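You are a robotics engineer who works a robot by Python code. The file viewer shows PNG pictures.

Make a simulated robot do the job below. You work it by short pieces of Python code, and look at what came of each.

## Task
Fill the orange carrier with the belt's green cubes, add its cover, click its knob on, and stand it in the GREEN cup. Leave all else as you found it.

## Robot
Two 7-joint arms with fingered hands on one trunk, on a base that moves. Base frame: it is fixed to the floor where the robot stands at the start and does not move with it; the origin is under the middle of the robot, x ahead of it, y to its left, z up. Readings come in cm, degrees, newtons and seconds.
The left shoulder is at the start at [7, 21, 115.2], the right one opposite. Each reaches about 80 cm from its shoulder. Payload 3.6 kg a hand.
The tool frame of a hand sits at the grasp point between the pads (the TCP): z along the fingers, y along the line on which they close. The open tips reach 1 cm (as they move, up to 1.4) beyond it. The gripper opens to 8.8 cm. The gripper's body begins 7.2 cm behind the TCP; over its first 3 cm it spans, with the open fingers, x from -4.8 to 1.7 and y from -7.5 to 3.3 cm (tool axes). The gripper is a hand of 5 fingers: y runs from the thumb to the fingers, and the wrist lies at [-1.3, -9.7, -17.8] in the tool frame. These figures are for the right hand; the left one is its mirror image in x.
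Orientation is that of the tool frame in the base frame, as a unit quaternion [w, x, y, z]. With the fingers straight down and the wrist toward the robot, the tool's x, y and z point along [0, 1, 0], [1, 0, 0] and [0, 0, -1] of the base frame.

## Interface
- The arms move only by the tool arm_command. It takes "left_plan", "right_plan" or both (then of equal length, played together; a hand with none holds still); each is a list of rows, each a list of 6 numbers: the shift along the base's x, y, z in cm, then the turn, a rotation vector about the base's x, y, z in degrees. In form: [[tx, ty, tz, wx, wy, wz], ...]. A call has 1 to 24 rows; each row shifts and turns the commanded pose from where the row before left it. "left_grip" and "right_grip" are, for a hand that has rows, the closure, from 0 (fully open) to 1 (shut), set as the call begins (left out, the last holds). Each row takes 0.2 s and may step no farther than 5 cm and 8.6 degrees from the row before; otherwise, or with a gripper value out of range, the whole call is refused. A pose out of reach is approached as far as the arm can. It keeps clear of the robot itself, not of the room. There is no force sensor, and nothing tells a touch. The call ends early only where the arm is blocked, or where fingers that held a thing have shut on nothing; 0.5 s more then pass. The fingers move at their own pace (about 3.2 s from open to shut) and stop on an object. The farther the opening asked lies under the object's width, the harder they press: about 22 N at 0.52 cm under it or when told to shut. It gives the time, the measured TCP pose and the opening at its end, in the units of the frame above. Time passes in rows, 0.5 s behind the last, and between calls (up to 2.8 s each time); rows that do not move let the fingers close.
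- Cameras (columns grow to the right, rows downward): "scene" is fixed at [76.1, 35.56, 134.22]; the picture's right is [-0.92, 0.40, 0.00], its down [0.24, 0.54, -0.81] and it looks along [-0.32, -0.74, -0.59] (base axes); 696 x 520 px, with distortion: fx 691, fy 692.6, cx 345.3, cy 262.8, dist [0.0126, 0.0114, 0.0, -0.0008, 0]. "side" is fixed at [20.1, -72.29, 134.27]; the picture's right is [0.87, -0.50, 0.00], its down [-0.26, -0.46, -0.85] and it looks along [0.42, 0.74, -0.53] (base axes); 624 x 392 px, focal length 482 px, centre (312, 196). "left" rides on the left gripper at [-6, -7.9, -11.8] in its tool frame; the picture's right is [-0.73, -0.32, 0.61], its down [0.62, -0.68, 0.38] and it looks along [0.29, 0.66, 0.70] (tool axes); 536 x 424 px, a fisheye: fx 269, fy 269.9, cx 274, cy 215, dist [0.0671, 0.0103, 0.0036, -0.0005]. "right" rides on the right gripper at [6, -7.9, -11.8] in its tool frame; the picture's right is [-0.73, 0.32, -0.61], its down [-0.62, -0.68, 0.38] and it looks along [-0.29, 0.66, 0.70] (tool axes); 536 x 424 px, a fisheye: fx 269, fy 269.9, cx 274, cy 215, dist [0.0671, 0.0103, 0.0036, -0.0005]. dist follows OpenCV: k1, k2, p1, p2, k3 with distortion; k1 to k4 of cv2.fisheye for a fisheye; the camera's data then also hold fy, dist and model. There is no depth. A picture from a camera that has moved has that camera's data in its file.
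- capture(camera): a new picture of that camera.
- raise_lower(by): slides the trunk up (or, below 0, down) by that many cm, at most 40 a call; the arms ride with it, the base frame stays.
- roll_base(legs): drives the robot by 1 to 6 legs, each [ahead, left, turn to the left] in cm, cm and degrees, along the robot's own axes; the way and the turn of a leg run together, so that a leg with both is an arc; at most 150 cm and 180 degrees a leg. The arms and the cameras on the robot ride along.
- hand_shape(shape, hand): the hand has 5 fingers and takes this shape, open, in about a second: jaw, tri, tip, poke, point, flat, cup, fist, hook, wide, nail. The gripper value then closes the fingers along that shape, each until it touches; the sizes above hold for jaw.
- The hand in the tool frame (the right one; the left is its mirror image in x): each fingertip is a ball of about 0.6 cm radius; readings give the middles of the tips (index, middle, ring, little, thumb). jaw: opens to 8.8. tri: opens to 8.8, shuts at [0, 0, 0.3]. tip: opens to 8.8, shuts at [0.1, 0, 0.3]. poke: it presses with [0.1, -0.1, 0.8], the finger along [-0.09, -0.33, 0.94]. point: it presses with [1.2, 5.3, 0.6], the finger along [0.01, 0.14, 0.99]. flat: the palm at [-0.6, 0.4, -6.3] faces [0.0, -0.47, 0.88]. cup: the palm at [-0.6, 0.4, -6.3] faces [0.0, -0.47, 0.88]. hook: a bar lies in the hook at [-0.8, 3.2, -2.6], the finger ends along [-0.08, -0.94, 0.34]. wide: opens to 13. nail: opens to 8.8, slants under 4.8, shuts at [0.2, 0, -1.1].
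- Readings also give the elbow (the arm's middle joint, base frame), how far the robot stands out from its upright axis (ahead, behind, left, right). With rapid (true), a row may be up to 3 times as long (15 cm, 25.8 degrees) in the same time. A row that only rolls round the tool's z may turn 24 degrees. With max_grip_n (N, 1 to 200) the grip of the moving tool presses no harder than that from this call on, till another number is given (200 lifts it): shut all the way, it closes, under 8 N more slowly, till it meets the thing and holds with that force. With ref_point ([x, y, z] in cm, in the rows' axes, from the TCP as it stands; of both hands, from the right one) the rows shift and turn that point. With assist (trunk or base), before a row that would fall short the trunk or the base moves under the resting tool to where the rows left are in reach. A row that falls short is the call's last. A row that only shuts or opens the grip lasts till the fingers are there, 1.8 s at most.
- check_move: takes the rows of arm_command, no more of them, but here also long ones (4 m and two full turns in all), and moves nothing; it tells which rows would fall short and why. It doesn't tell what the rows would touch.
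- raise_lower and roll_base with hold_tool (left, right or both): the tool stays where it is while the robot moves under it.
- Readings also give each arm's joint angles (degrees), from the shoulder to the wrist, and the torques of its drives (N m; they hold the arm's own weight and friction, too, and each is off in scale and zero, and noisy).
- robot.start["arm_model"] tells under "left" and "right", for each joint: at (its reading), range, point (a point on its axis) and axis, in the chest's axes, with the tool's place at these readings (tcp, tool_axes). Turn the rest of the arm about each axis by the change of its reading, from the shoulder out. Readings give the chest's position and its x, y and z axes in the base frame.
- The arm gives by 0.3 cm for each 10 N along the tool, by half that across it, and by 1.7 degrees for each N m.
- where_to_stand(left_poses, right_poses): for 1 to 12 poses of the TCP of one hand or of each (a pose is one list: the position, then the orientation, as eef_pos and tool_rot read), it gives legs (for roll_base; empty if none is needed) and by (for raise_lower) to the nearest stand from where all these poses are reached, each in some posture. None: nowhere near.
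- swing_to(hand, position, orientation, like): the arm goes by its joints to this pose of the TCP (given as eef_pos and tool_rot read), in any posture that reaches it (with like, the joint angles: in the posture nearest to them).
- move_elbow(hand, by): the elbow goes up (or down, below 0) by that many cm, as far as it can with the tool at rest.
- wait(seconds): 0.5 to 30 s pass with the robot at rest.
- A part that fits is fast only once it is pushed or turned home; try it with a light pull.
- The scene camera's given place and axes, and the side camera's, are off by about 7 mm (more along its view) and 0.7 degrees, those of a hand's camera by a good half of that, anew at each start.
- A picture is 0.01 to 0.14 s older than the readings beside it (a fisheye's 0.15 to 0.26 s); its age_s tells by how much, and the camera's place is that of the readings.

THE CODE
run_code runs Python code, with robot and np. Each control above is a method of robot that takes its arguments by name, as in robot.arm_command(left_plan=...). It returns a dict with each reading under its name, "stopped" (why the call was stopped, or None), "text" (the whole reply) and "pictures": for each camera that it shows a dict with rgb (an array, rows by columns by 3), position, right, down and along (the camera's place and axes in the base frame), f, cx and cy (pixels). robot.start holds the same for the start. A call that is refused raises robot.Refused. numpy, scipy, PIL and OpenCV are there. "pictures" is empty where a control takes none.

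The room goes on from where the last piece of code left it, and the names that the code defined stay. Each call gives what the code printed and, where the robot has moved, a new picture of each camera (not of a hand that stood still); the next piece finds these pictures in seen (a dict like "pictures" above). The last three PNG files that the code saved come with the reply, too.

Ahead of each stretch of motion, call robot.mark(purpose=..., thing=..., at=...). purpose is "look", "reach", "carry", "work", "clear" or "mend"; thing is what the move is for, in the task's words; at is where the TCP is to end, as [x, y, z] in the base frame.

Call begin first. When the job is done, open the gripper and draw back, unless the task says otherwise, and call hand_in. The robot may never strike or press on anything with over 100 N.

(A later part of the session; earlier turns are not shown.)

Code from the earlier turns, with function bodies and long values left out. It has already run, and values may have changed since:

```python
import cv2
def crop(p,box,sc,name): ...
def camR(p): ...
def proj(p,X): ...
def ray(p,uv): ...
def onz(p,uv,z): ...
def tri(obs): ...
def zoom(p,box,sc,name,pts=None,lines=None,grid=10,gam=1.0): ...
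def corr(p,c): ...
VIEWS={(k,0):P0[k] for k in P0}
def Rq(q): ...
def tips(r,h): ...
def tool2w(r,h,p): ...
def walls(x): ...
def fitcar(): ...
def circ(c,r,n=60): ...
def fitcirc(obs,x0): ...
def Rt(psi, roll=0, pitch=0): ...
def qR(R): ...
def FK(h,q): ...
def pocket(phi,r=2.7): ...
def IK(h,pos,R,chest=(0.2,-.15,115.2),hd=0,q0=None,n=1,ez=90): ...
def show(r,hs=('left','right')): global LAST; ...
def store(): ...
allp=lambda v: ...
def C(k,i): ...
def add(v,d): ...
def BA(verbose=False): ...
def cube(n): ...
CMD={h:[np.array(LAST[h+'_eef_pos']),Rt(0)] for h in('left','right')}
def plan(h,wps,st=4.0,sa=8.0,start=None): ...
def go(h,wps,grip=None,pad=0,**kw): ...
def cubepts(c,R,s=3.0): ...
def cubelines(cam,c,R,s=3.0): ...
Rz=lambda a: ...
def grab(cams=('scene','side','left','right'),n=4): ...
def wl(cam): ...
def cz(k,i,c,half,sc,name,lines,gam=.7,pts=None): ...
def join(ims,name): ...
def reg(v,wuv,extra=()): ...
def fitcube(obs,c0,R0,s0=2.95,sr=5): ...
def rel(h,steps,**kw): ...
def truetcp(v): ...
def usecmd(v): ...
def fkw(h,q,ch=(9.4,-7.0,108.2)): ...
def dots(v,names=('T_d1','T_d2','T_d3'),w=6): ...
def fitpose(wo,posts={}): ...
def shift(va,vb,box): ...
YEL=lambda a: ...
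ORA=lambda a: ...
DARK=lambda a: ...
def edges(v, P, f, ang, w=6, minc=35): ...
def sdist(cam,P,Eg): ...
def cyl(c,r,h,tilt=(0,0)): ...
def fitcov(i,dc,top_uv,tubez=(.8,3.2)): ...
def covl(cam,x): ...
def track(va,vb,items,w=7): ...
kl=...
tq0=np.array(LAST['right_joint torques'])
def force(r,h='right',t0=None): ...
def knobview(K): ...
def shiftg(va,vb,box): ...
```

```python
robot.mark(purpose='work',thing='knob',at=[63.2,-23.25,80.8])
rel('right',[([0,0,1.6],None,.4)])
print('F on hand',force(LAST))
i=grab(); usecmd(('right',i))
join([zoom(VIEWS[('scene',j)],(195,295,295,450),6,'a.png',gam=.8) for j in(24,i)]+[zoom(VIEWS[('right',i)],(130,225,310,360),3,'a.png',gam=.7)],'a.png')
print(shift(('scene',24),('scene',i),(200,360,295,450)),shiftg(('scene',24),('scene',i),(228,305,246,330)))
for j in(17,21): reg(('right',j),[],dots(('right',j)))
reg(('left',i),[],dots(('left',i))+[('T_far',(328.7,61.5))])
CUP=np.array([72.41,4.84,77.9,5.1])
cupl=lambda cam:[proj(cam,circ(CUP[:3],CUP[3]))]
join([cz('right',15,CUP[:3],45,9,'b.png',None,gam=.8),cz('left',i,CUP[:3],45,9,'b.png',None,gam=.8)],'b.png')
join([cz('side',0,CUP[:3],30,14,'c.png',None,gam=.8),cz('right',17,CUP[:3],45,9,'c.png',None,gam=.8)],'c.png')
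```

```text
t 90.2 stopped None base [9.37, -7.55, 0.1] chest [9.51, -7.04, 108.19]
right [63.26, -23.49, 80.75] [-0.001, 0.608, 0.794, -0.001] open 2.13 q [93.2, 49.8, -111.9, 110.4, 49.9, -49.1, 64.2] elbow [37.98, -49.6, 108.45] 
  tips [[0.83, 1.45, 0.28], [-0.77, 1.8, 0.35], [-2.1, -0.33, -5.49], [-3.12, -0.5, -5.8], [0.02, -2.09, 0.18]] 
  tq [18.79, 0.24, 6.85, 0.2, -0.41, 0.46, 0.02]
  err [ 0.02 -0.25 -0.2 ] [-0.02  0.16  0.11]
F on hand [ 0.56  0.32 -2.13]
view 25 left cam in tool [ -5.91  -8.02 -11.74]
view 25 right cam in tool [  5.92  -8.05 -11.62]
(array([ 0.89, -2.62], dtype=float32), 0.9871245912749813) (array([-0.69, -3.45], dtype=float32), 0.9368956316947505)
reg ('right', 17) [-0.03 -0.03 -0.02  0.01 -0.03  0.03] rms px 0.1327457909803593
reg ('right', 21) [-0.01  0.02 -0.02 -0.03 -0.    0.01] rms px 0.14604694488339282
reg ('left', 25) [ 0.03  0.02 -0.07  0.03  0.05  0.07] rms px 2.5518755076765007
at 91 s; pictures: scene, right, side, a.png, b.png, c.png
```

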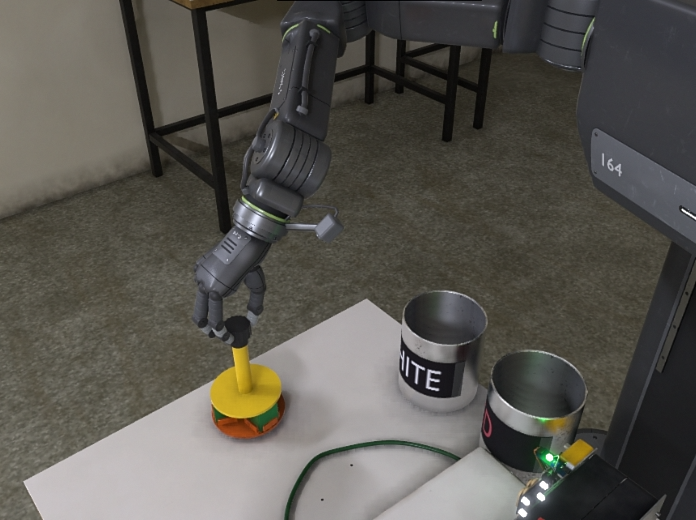

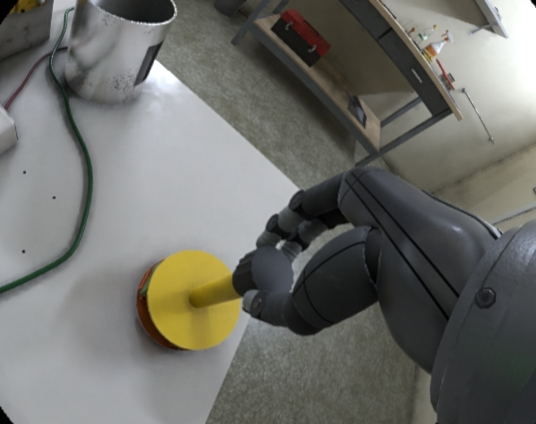

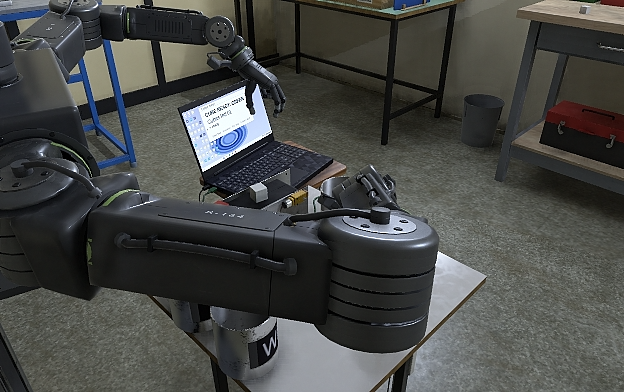

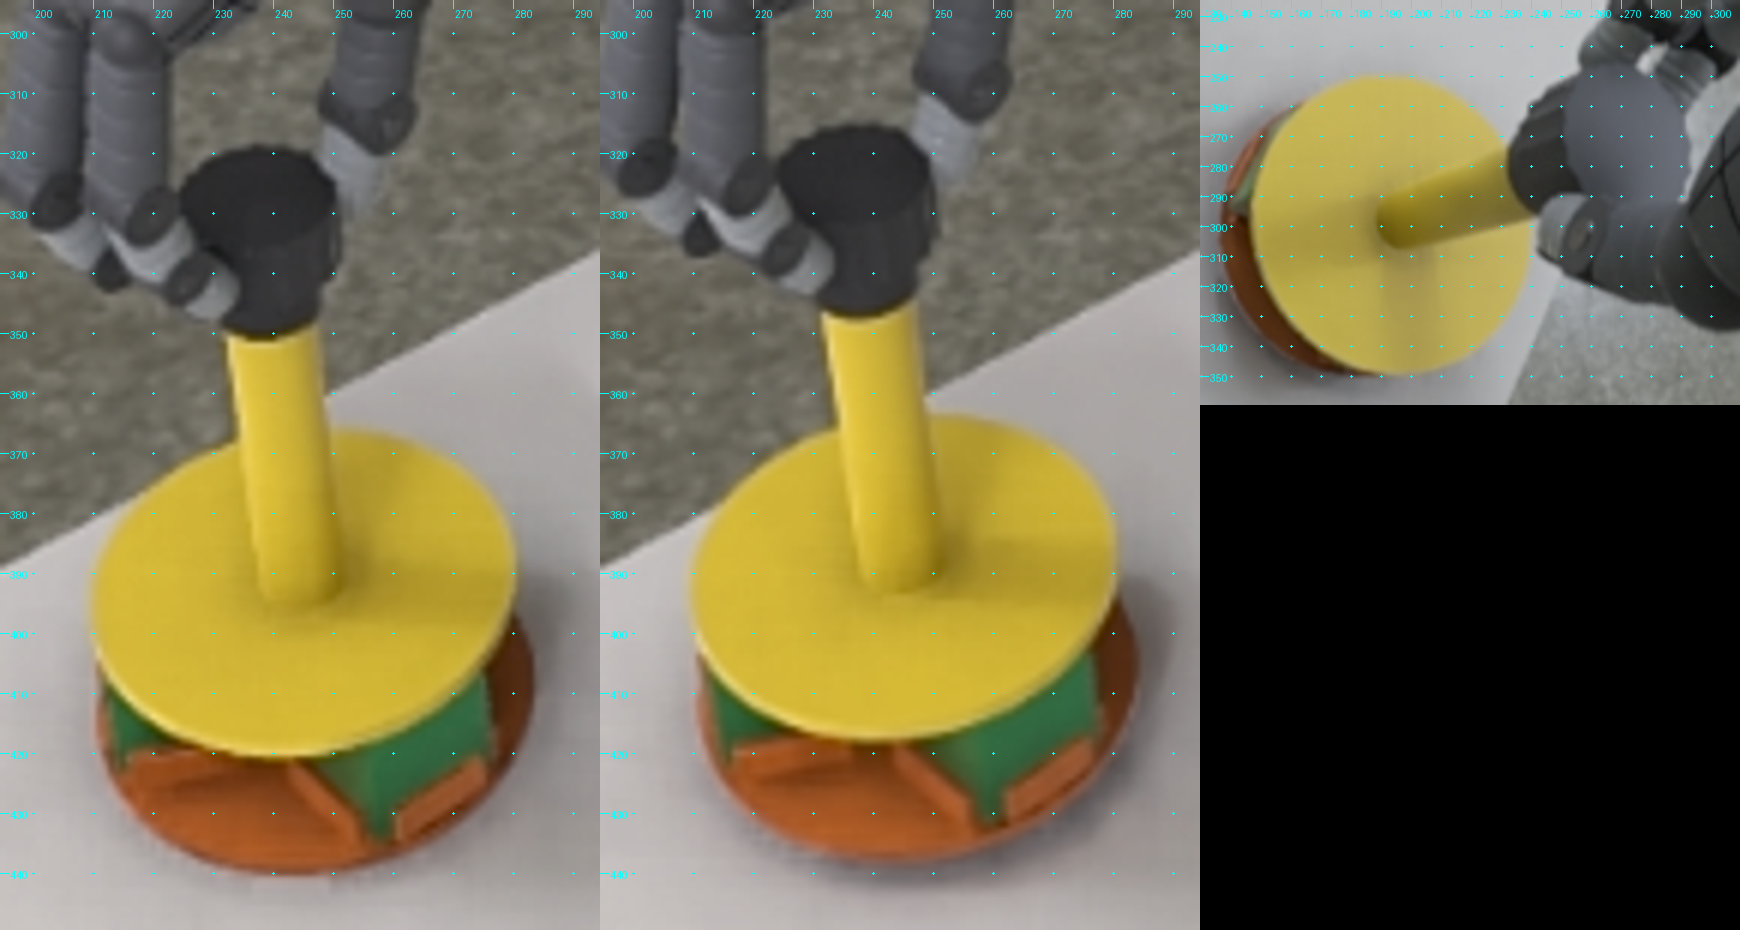

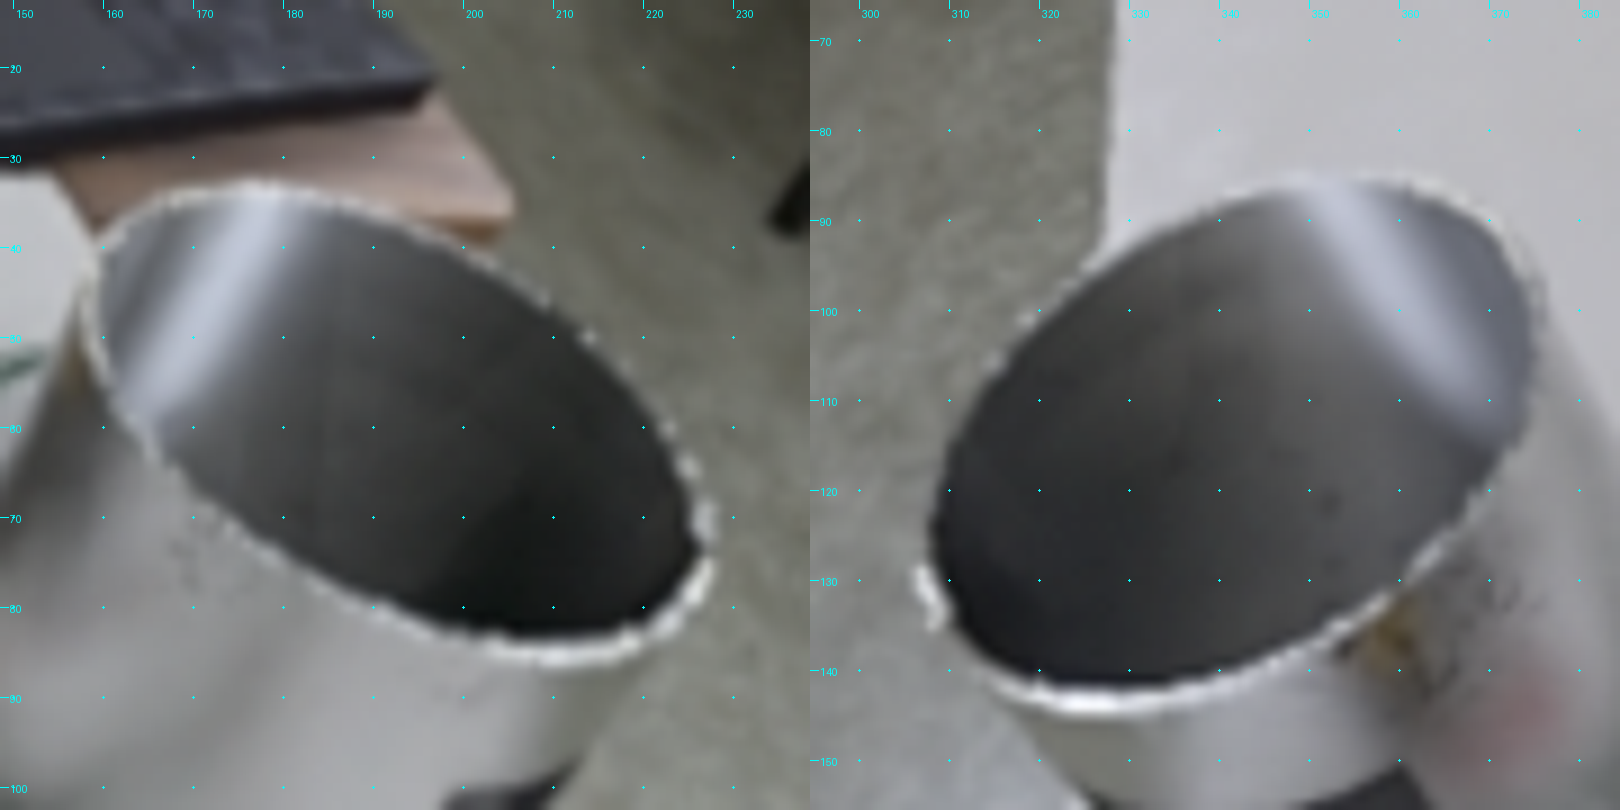

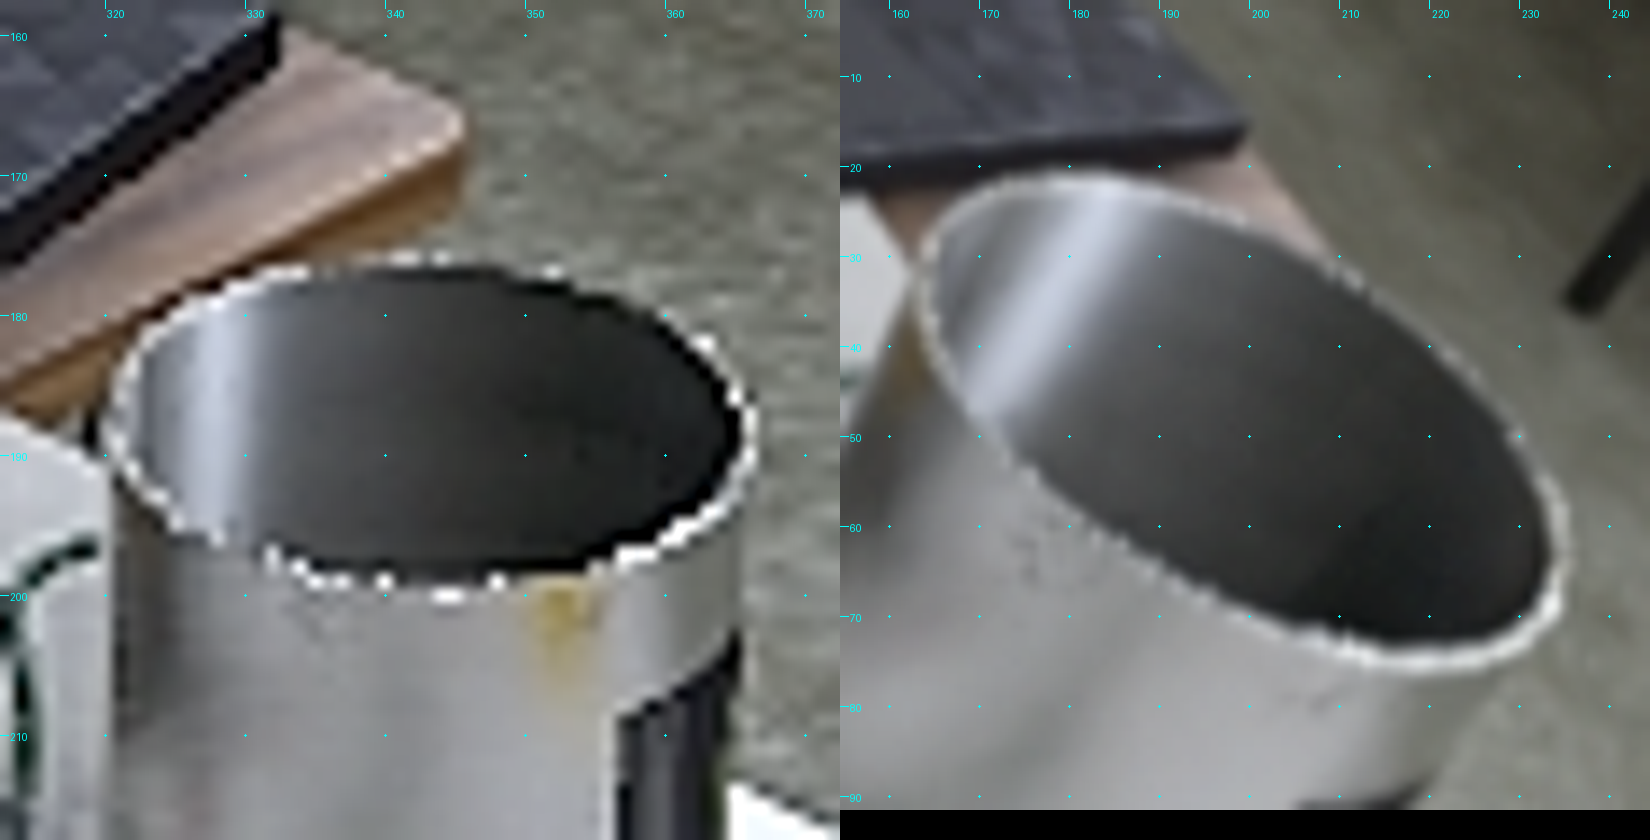

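```python
print(dots(('left',25)),dots(('left',5)))
rim={('right',15):[(177,33.5),(165,35.7),(158.5,46),(161,56),(170,67.5),(190,80.3),(200,83.8),(211,85.3),(222,82),(226.4,72),(222.8,60),(213.7,50),(194,37.5)],
('left',25):[(327,143.5),(319,142.3),(308.5,134),(307,129),(315.3,105),(326,94.7),(355,85),(363,86),(370,89.5),(375.5,101),(368,120.5),(352,136.3),(340,141.5)],
('side',0):[(320.5,188),(323.5,182),(332,177),(342,176),(352,177.2),(362.5,182),(366,188),(361,195.4),(355,198),(344.5,199.6),(335,198.7),(325,194.5)],
('right',17):[(181,21.3),(170,23.2),(163.7,33),(167,44),(180,58.5),(200,70.5),(218,75),(229,73),(234,65),(229.6,50),(210,31.5)]}
CUP,e=fitcirc(rim,[72.4,4.84,77.8,5.15]); print(CUP,e)
for k,L in rim.items(): print(k,np.array([np.linalg.norm(onz(C(*k),uv,CUP[2])[:2]-CUP[:2])-CUP[3] for uv in L]))
p,R=CMD['right']; print(p)
RG=Rt(50); koff=RG.apply([.1,.22,0]); cp=np.r_[CUP[:2],0]+koff
W=[(p+[0,0,2],None,1),([65,-19,90.5],Rt(22),2.2),([68,-9,94.3],Rt(35),2.5),(cp+[-.8,-2.5,94.3],Rt(48),2.5),(cp+[0,0,94],RG,1.4),(cp+[0,0,93.1],None)]
rows,_=plan('right',W+[(cp+[0,0,80.5],None)]); ck=robot.check_move(right_plan=rows[:24])['text']; print(len(rows),ck)
print(IK('right',cp+[0,0,80.5],RG,(9.4,-7,108.2)),IK('right',cp+[0,0,93],RG,(9.4,-7,108.2)))
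```

```text
[('T_d1', (np.float64(458.34887463551155), np.float64(96.72950859922786))), ('T_d2', (np.float64(464.6038458169226), np.float64(113.86193094706033))), ('T_d3', (np.float64(482.8324063940952), np.float64(75.37898325870673)))] [('T_d1', (np.float64(458.4169565760383), np.float64(96.70321996491427))), ('T_d2', (np.float64(464.6916580376788), np.float64(113.77639159814633))), ('T_d3', (np.float64(482.8649578639441), np.float64(75.3621880241929)))]
[72.56  5.   77.86  5.14] 0.08015120324278496
('right', 15) [-0.09 -0.08 -0.09 -0.05  0.02  0.07  0.11  0.14  0.05 -0.1  -0.03 -0.16
 -0.12]
('left', 25) [-0.02 -0.04 -0.05 -0.06 -0.05 -0.01 -0.09 -0.02  0.05  0.06 -0.07  0.09
  0.03]
('side', 0) [ 0.01 -0.1   0.19  0.11  0.08  0.05 -0.   -0.08 -0.08  0.    0.06  0.03]
('right', 17) [ 0.15  0.06 -0.06 -0.09 -0.06  0.02  0.06  0.04 -0.05  0.04  0.16]
[ 63.24 -23.24  80.95]
24 every row is in reach
right fingertips at the last pose, as now bent (base frame): [[72.9, 6.8, 80.0], [74.2, 5.9, 80.0], [73.9, 3.5, 85.8], [74.6, 2.7, 86.2], [71.2, 3.6, 80.1]]
(array([ 80.,  -5., -92.,  43.,  85., -45.,  -3.]), np.float64(0.0), array([ 46., -23., 103.]), 18) (array([ 96.,  -3., -98.,  48., 100., -51.,   0.]), np.float64(0.0), array([ 47., -24., 111.]), 20)
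at 91 s; pictures: scene, side
```

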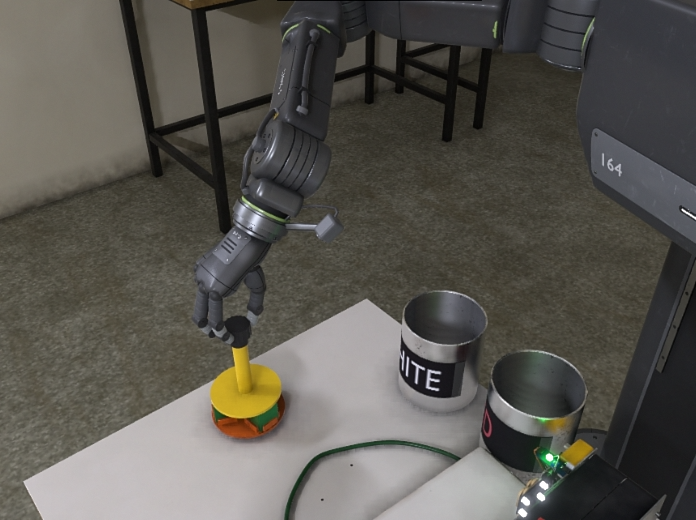

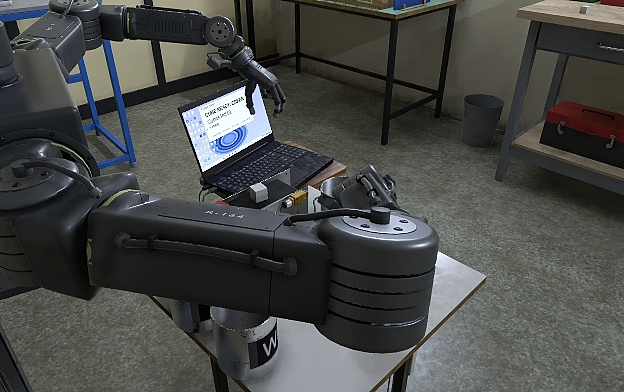

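```python
robot.mark(purpose='carry',thing='orange carrier',at=[float(cp[0]),float(cp[1]),80.6])
go('right',W)
i=grab(('side','left','right')); v=('right',i); usecmd(v)
B=np.r_[CUP[:2],79.05]
al=lambda cam,B:[proj(cam,circ(CUP[:3],CUP[3])),proj(cam,circ(B,4.6)),proj(cam,circ(B+[0,0,3.3],4.37)),proj(cam,circ(B+[0,0,13.9],1.52))]
zoom(VIEWS[v],(115,230,305,370),7,'a.png',gam=.7,lines=al(C(*v),B))
join([cz('side',i,B+[0,0,4],45,9,'b.png',al(C('side',i),B),gam=.8),cz('left',i,B+[0,0,4],70,6,'b.png',al(C('left',i),B),gam=.8)],'b.png')
```

```text
t 96.1 stopped None base [9.37, -7.55, 0.1] chest [9.54, -6.84, 108.23]
right [72.59, 5.04, 92.82] [0.001, 0.342, 0.94, -0.001] open 2.06 q [94.3, -1.4, -93.2, 50.5, 93.9, -53.1, 2.2] elbow [46.6, -24.33, 110.22] 
  tips [[0.75, 1.51, 0.31], [-0.8, 1.58, 0.29], [-2.1, -0.33, -5.49], [-3.12, -0.5, -5.8], [0.02, -1.94, 0.16]] 
  tq [25.09, 0.9, 5.8, 0.09, 0.06, 0.68, 0.1]
  err [-0.04 -0.19 -0.28] [-0.15 -0.07  0.01]
view 26 left cam in tool [ -5.95  -8.   -11.58]
view 26 right cam in tool [  5.78  -7.98 -11.69]
at 96 s; pictures: scene, right, side, a.png, b.png
```

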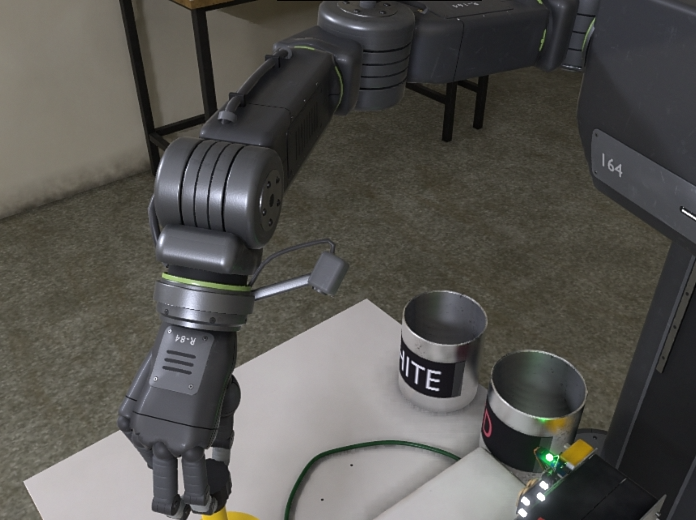

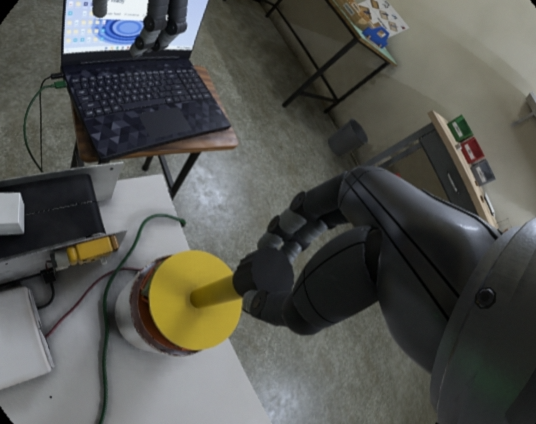

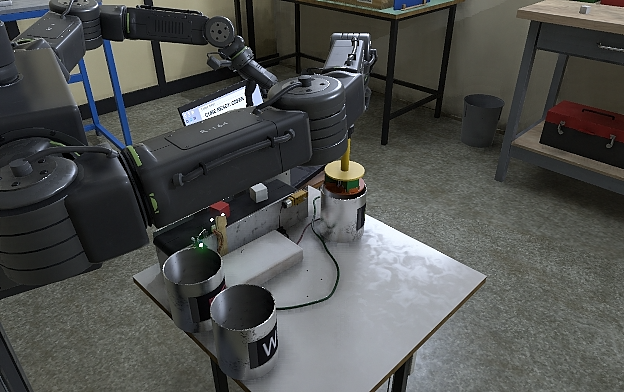

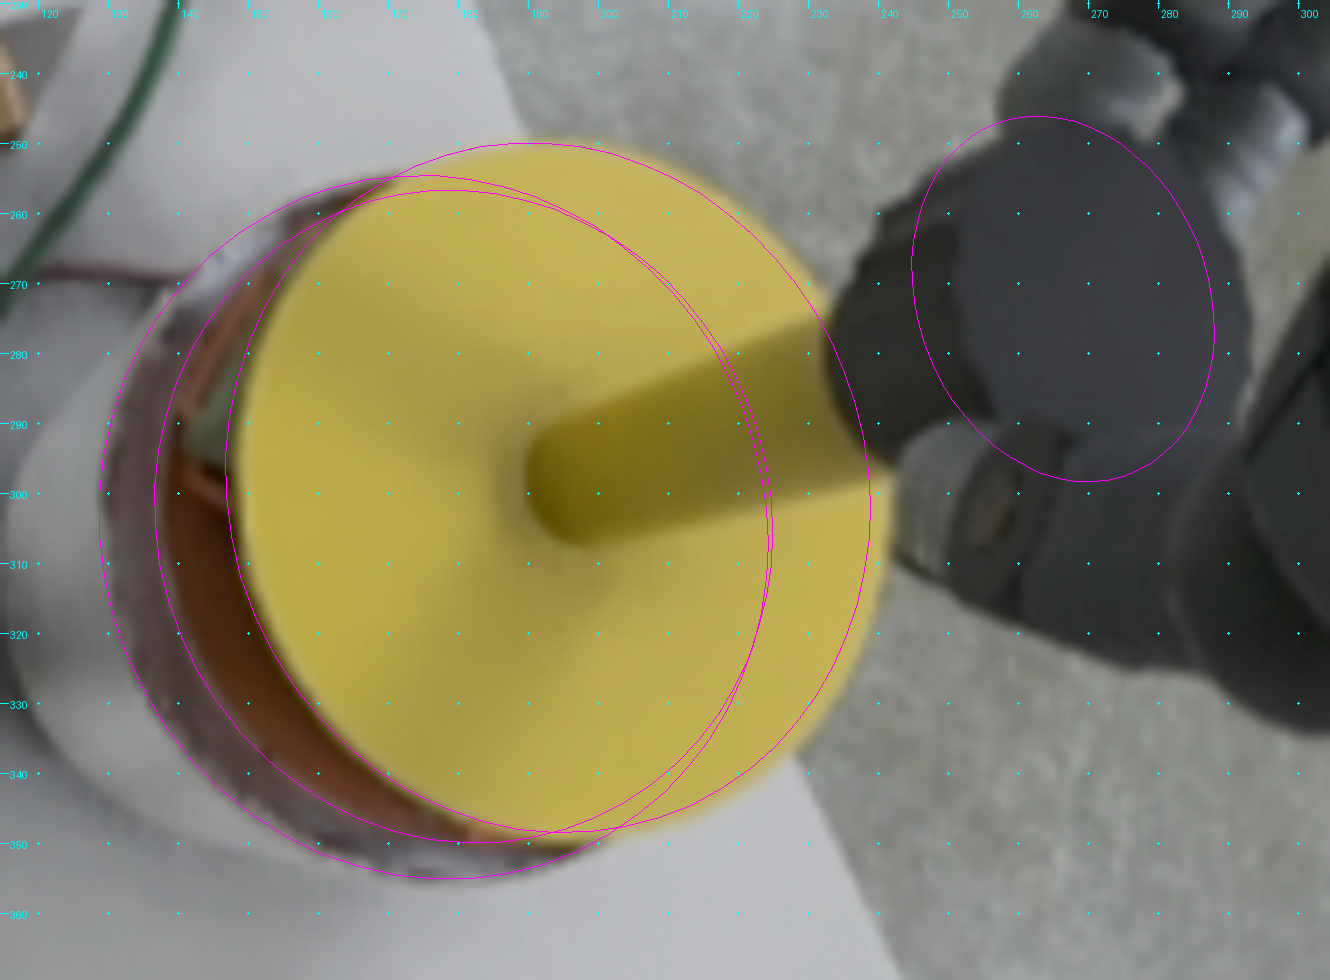

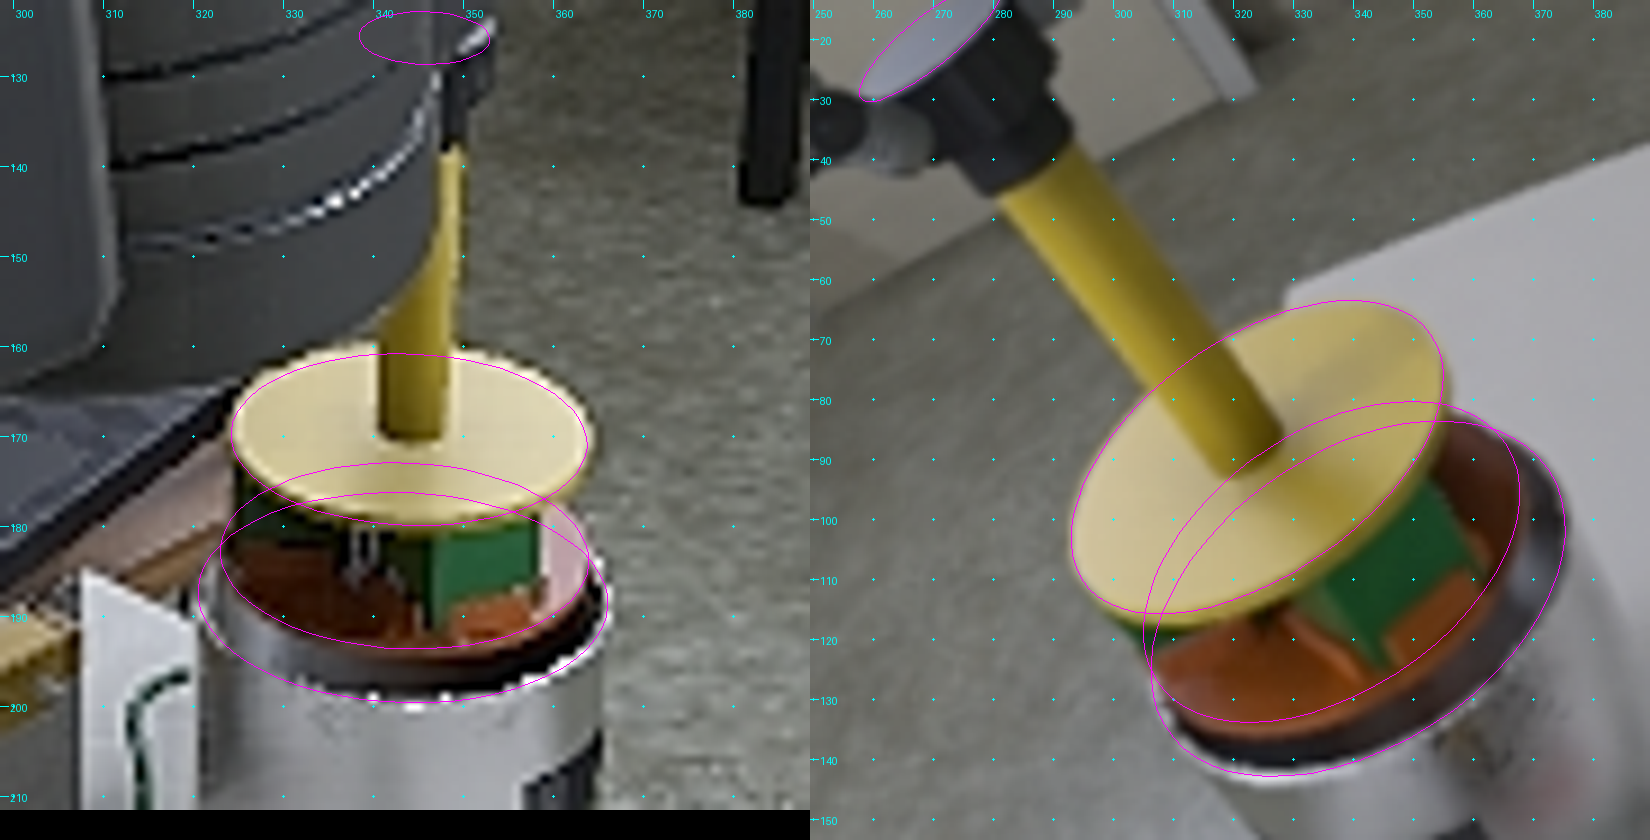

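```python
tq0=np.array(LAST['right_joint torques'])
rel('right',[([-.12,0,-.3],None),([0,0,-2.2],None,.55)])
print('F',force(LAST))
i=grab(('side','left','right'),2); v=('right',i); usecmd(v)
B=np.r_[CUP[:2],76.7]
join([zoom(VIEWS[v],(115,230,305,370),4,'a.png',gam=.7),cz('side',i,B+[0,0,2],45,6,'a.png',al(C('side',i),B),gam=.8),cz('left',i,B+[0,0,2],70,4,'a.png',al(C('left',i),B),gam=.8)],'a.png')
```

```text
t 97.7 stopped None base [9.37, -7.55, 0.1] chest [9.55, -6.83, 108.2]
right [72.59, 5.14, 90.48] [0.001, 0.342, 0.94, -0.001] open 2.06 q [93.0, -1.1, -95.9, 51.5, 94.1, -50.1, 3.0] elbow [46.74, -24.71, 109.68] 
  tips [[0.75, 1.51, 0.31], [-0.8, 1.58, 0.29], [-2.1, -0.33, -5.49], [-3.12, -0.5, -5.8], [0.02, -1.94, 0.16]] 
  tq [23.71, 0.54, 5.47, 0.05, -0.07, 0.84, 0.11]
  err [ 0.08 -0.09 -0.12] [-0.15 -0.07  0.01]
F [-1.75 -1.55  2.36]
view 27 left cam in tool [ -5.98  -7.94 -11.62]
view 27 right cam in tool [  6.    -8.12 -11.62]
at 98 s; pictures: scene, right, side, a.png
```

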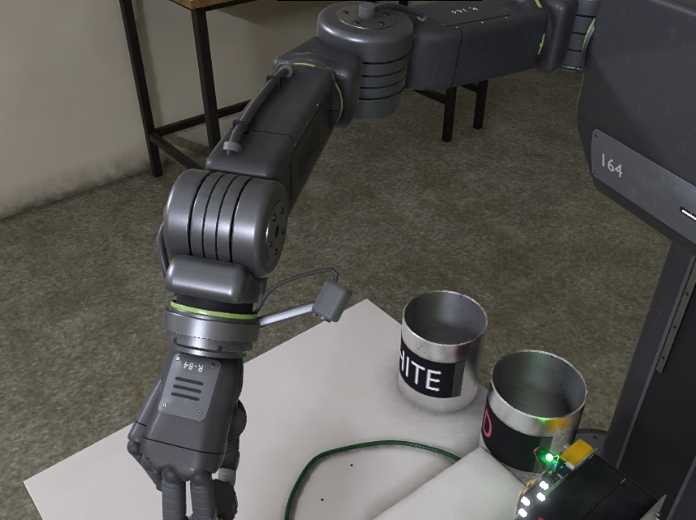

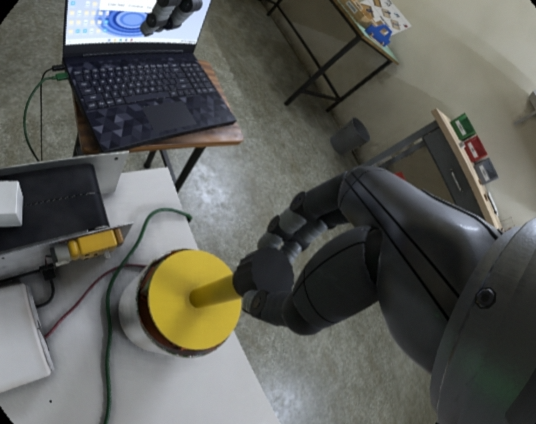

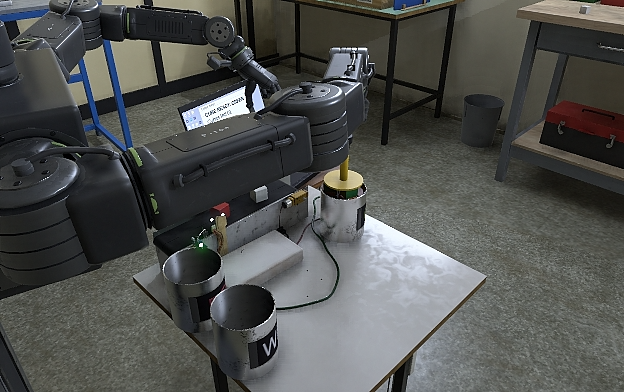

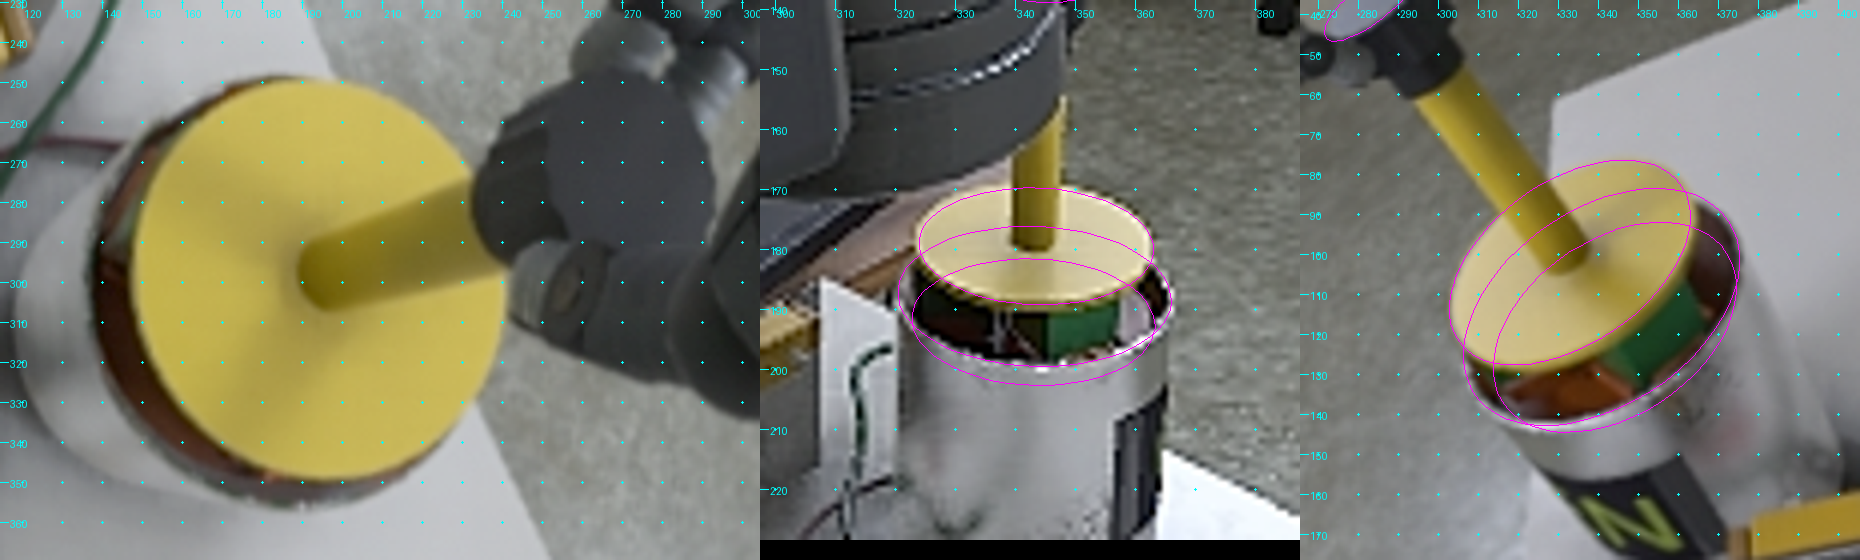

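```python
rel('right',[([0,0,-8],None,1.2),([0,0,-1.1],None,.55)])
tq0=np.array(LAST['right_joint torques']); i0=grab(('right','left'),1); z0=LAST['right_eef_pos'][2]
rel('right',[([0,0,-1.0],None,.25)])
print('F',force(LAST),LAST['right_eef_pos'][2]-z0,CMD['right'][0])
i=grab(('side','left','right'),3); v=('right',i); usecmd(v)
B=np.r_[CUP[:2],66.75]
join([zoom(VIEWS[('right',j)],(135,205,325,370),4,'a.png',gam=.6) for j in(i0,i)],'a.png')
join([cz('side',i,B+[0,0,9],45,8,'b.png',al(C('side',i),B),gam=.8),cz('left',i,B+[0,0,9],60,7,'b.png',al(C('left',i),B),gam=.7)],'b.png')
```

```text
t 100.0 stopped None base [9.37, -7.55, 0.1] chest [9.47, -6.85, 108.21]
right [72.53, 5.01, 81.18] [0.001, 0.342, 0.94, -0.001] open 2.06 q [82.0, -2.9, -94.6, 47.1, 86.4, -44.3, 0.7] elbow [46.36, -23.7, 103.58] 
  tips [[0.75, 1.51, 0.31], [-0.66, 1.61, 0.35], [-2.1, -0.33, -5.49], [-3.12, -0.5, -5.8], [0.0, -2.12, 0.25]] 
  tq [23.66, -0.26, 5.08, 0.64, -0.03, 0.85, 0.09]
  err [ 0.02 -0.22 -0.32] [-0.15 -0.07  0.01]
view 28 right cam in tool [  5.96  -8.   -11.8 ]
view 28 left cam in tool [ -5.97  -7.93 -11.62]
t 101.1 stopped None base [9.37, -7.55, 0.1] chest [9.47, -6.86, 108.22]
right [72.48, 5.19, 80.42] [0.001, 0.342, 0.94, -0.001] open 2.04 q [81.0, -3.4, -94.6, 46.0, 86.1, -43.7, 0.0] elbow [46.31, -23.36, 103.37] 
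  tips [[0.75, 1.51, 0.31], [-0.65, 1.67, 0.21], [-2.1, -0.33, -5.49], [-3.12, -0.5, -5.8], [0.1, -2.11, 0.19]] 
  tq [19.37, -0.56, 3.9, 0.42, 0.05, 0.14, -0.03]
  err [-0.03 -0.04 -0.08] [-0.15 -0.07  0.01]
F [1.15 0.42 5.11] -0.7600000000000051 [72.51  5.23 80.5 ]
view 29 left cam in tool [ -5.96  -7.95 -11.6 ]
view 29 right cam in tool [  6.02  -8.16 -11.81]
at 101 s; pictures: scene, right, side, a.png, b.png
```

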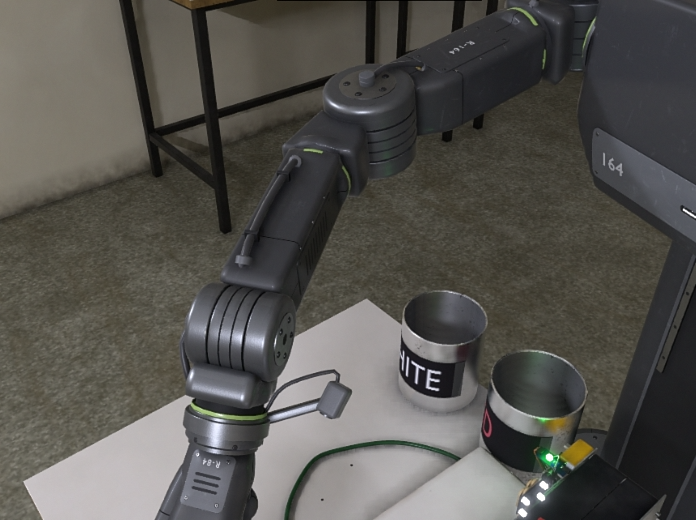

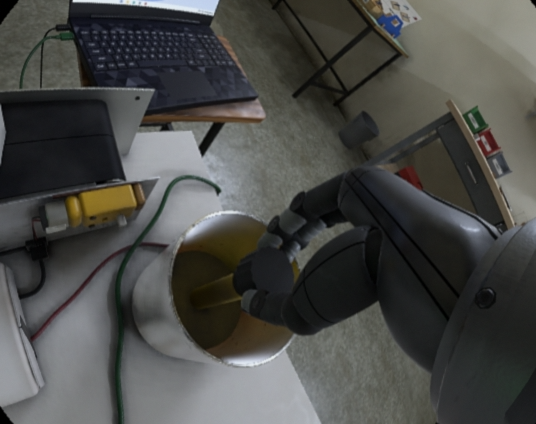

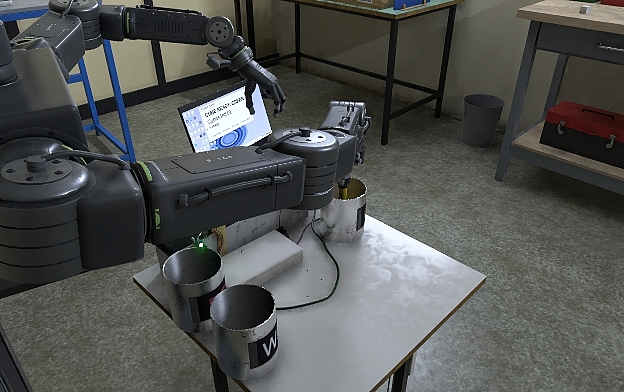

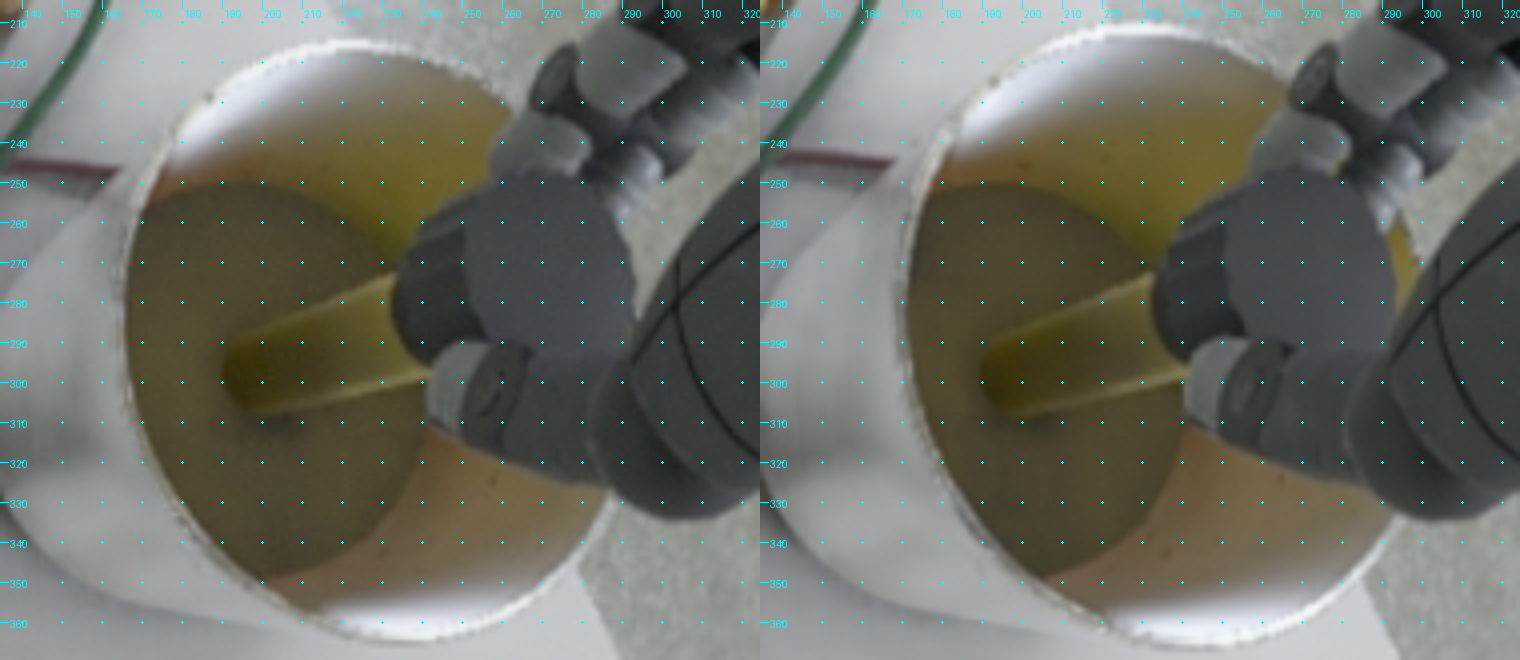

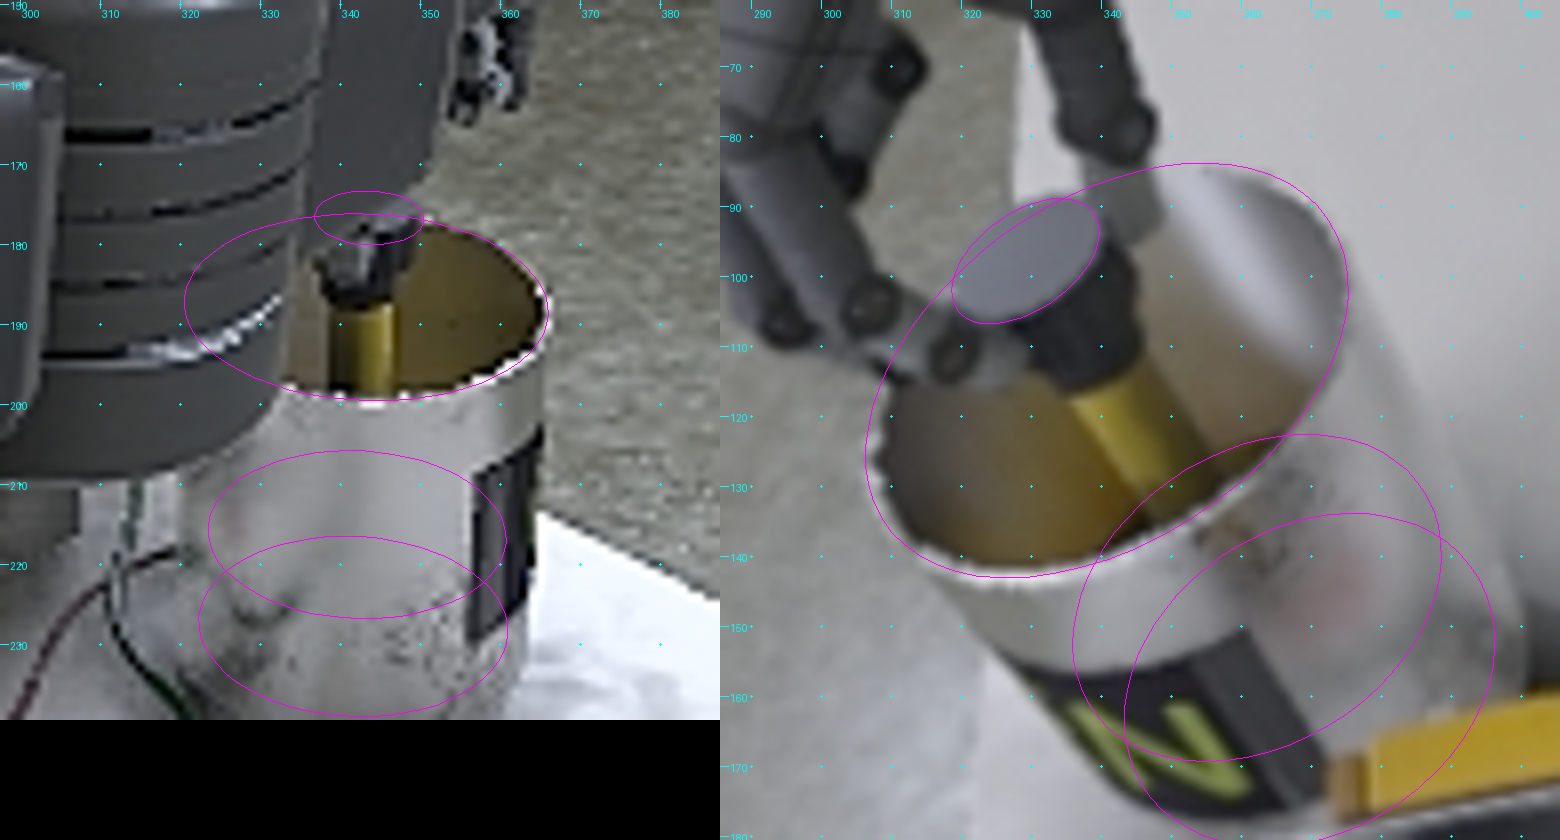

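```python
robot.mark(purpose='clear',thing='orange carrier',at=[66,-8,94])
r=robot.arm_command(right_plan=[[0]*6],right_grip=0.42); show(r,('right',))
p,R=CMD['right']
W=[(p+[0,0,6],None,2),([66,-8,94],None)]
rows,_=plan('right',W); ck=robot.check_move(right_plan=rows)['text']; print(ck)
if r['right_opening']>4 and 'every row is in reach' in ck:
    go('right',W,grip=0.0)
    i=grab(); usecmd(('right',i))
    join([zoom(VIEWS[('left',j)],(290,40,536,240),3,'a.png',gam=.7,grid=0) for j in(5,i)],'a.png')
    cz('right',i,np.r_[CUP[:2],76],70,6,'b.png',None,gam=.6)
```

```text
t 102.6 stopped None base [9.37, -7.55, 0.1] chest [9.51, -6.86, 108.21]
right [72.44, 5.23, 80.21] [0.001, 0.342, 0.94, -0.001] open 5.19 q [80.8, -3.3, -94.7, 46.0, 86.0, -43.6, 0.1] elbow [45.88, -23.22, 103.29] 
  tips [[0.66, 3.01, 0.51], [-0.78, 3.1, 0.32], [-2.12, -0.67, -4.92], [-3.07, -0.56, -5.3], [-0.04, -3.25, 0.29]] 
  tq [23.3, -0.8, 4.78, 0.52, 0.04, 0.59, 0.05]
every row is in reach
right fingertips at the last pose, as now bent (base frame): [[67.4, -5.3, 93.4], [68.5, -6.3, 93.5], [67.1, -9.9, 98.6], [67.9, -10.6, 99.1], [63.8, -10.7, 93.5]]
t 104.7 stopped None base [9.37, -7.55, 0.1] chest [9.42, -6.82, 108.13]
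right [65.78, -7.95, 93.92] [0.001, 0.342, 0.94, 0.0] open 8.19 q [97.6, 29.8, -93.9, 92.3, 87.2, -53.5, 15.2] elbow [43.87, -41.04, 111.96] 
  tips [[0.73, 4.81, 0.31], [-0.8, 5.03, 0.29], [-2.16, -0.61, -4.58], [-3.02, -0.6, -5.15], [-0.03, -5.13, 0.09]] 
  tq [20.64, -0.31, 6.92, -0.26, -0.04, 0.51, 0.02]
  err [-0.22  0.05 -0.08] [-0.04 -0.11  0.01]
view 30 left cam in tool [ -6.06  -7.94 -11.68]
view 30 right cam in tool [  5.79  -8.08 -11.67]
at 109 s; pictures: scene, right, side, a.png, b.png
```

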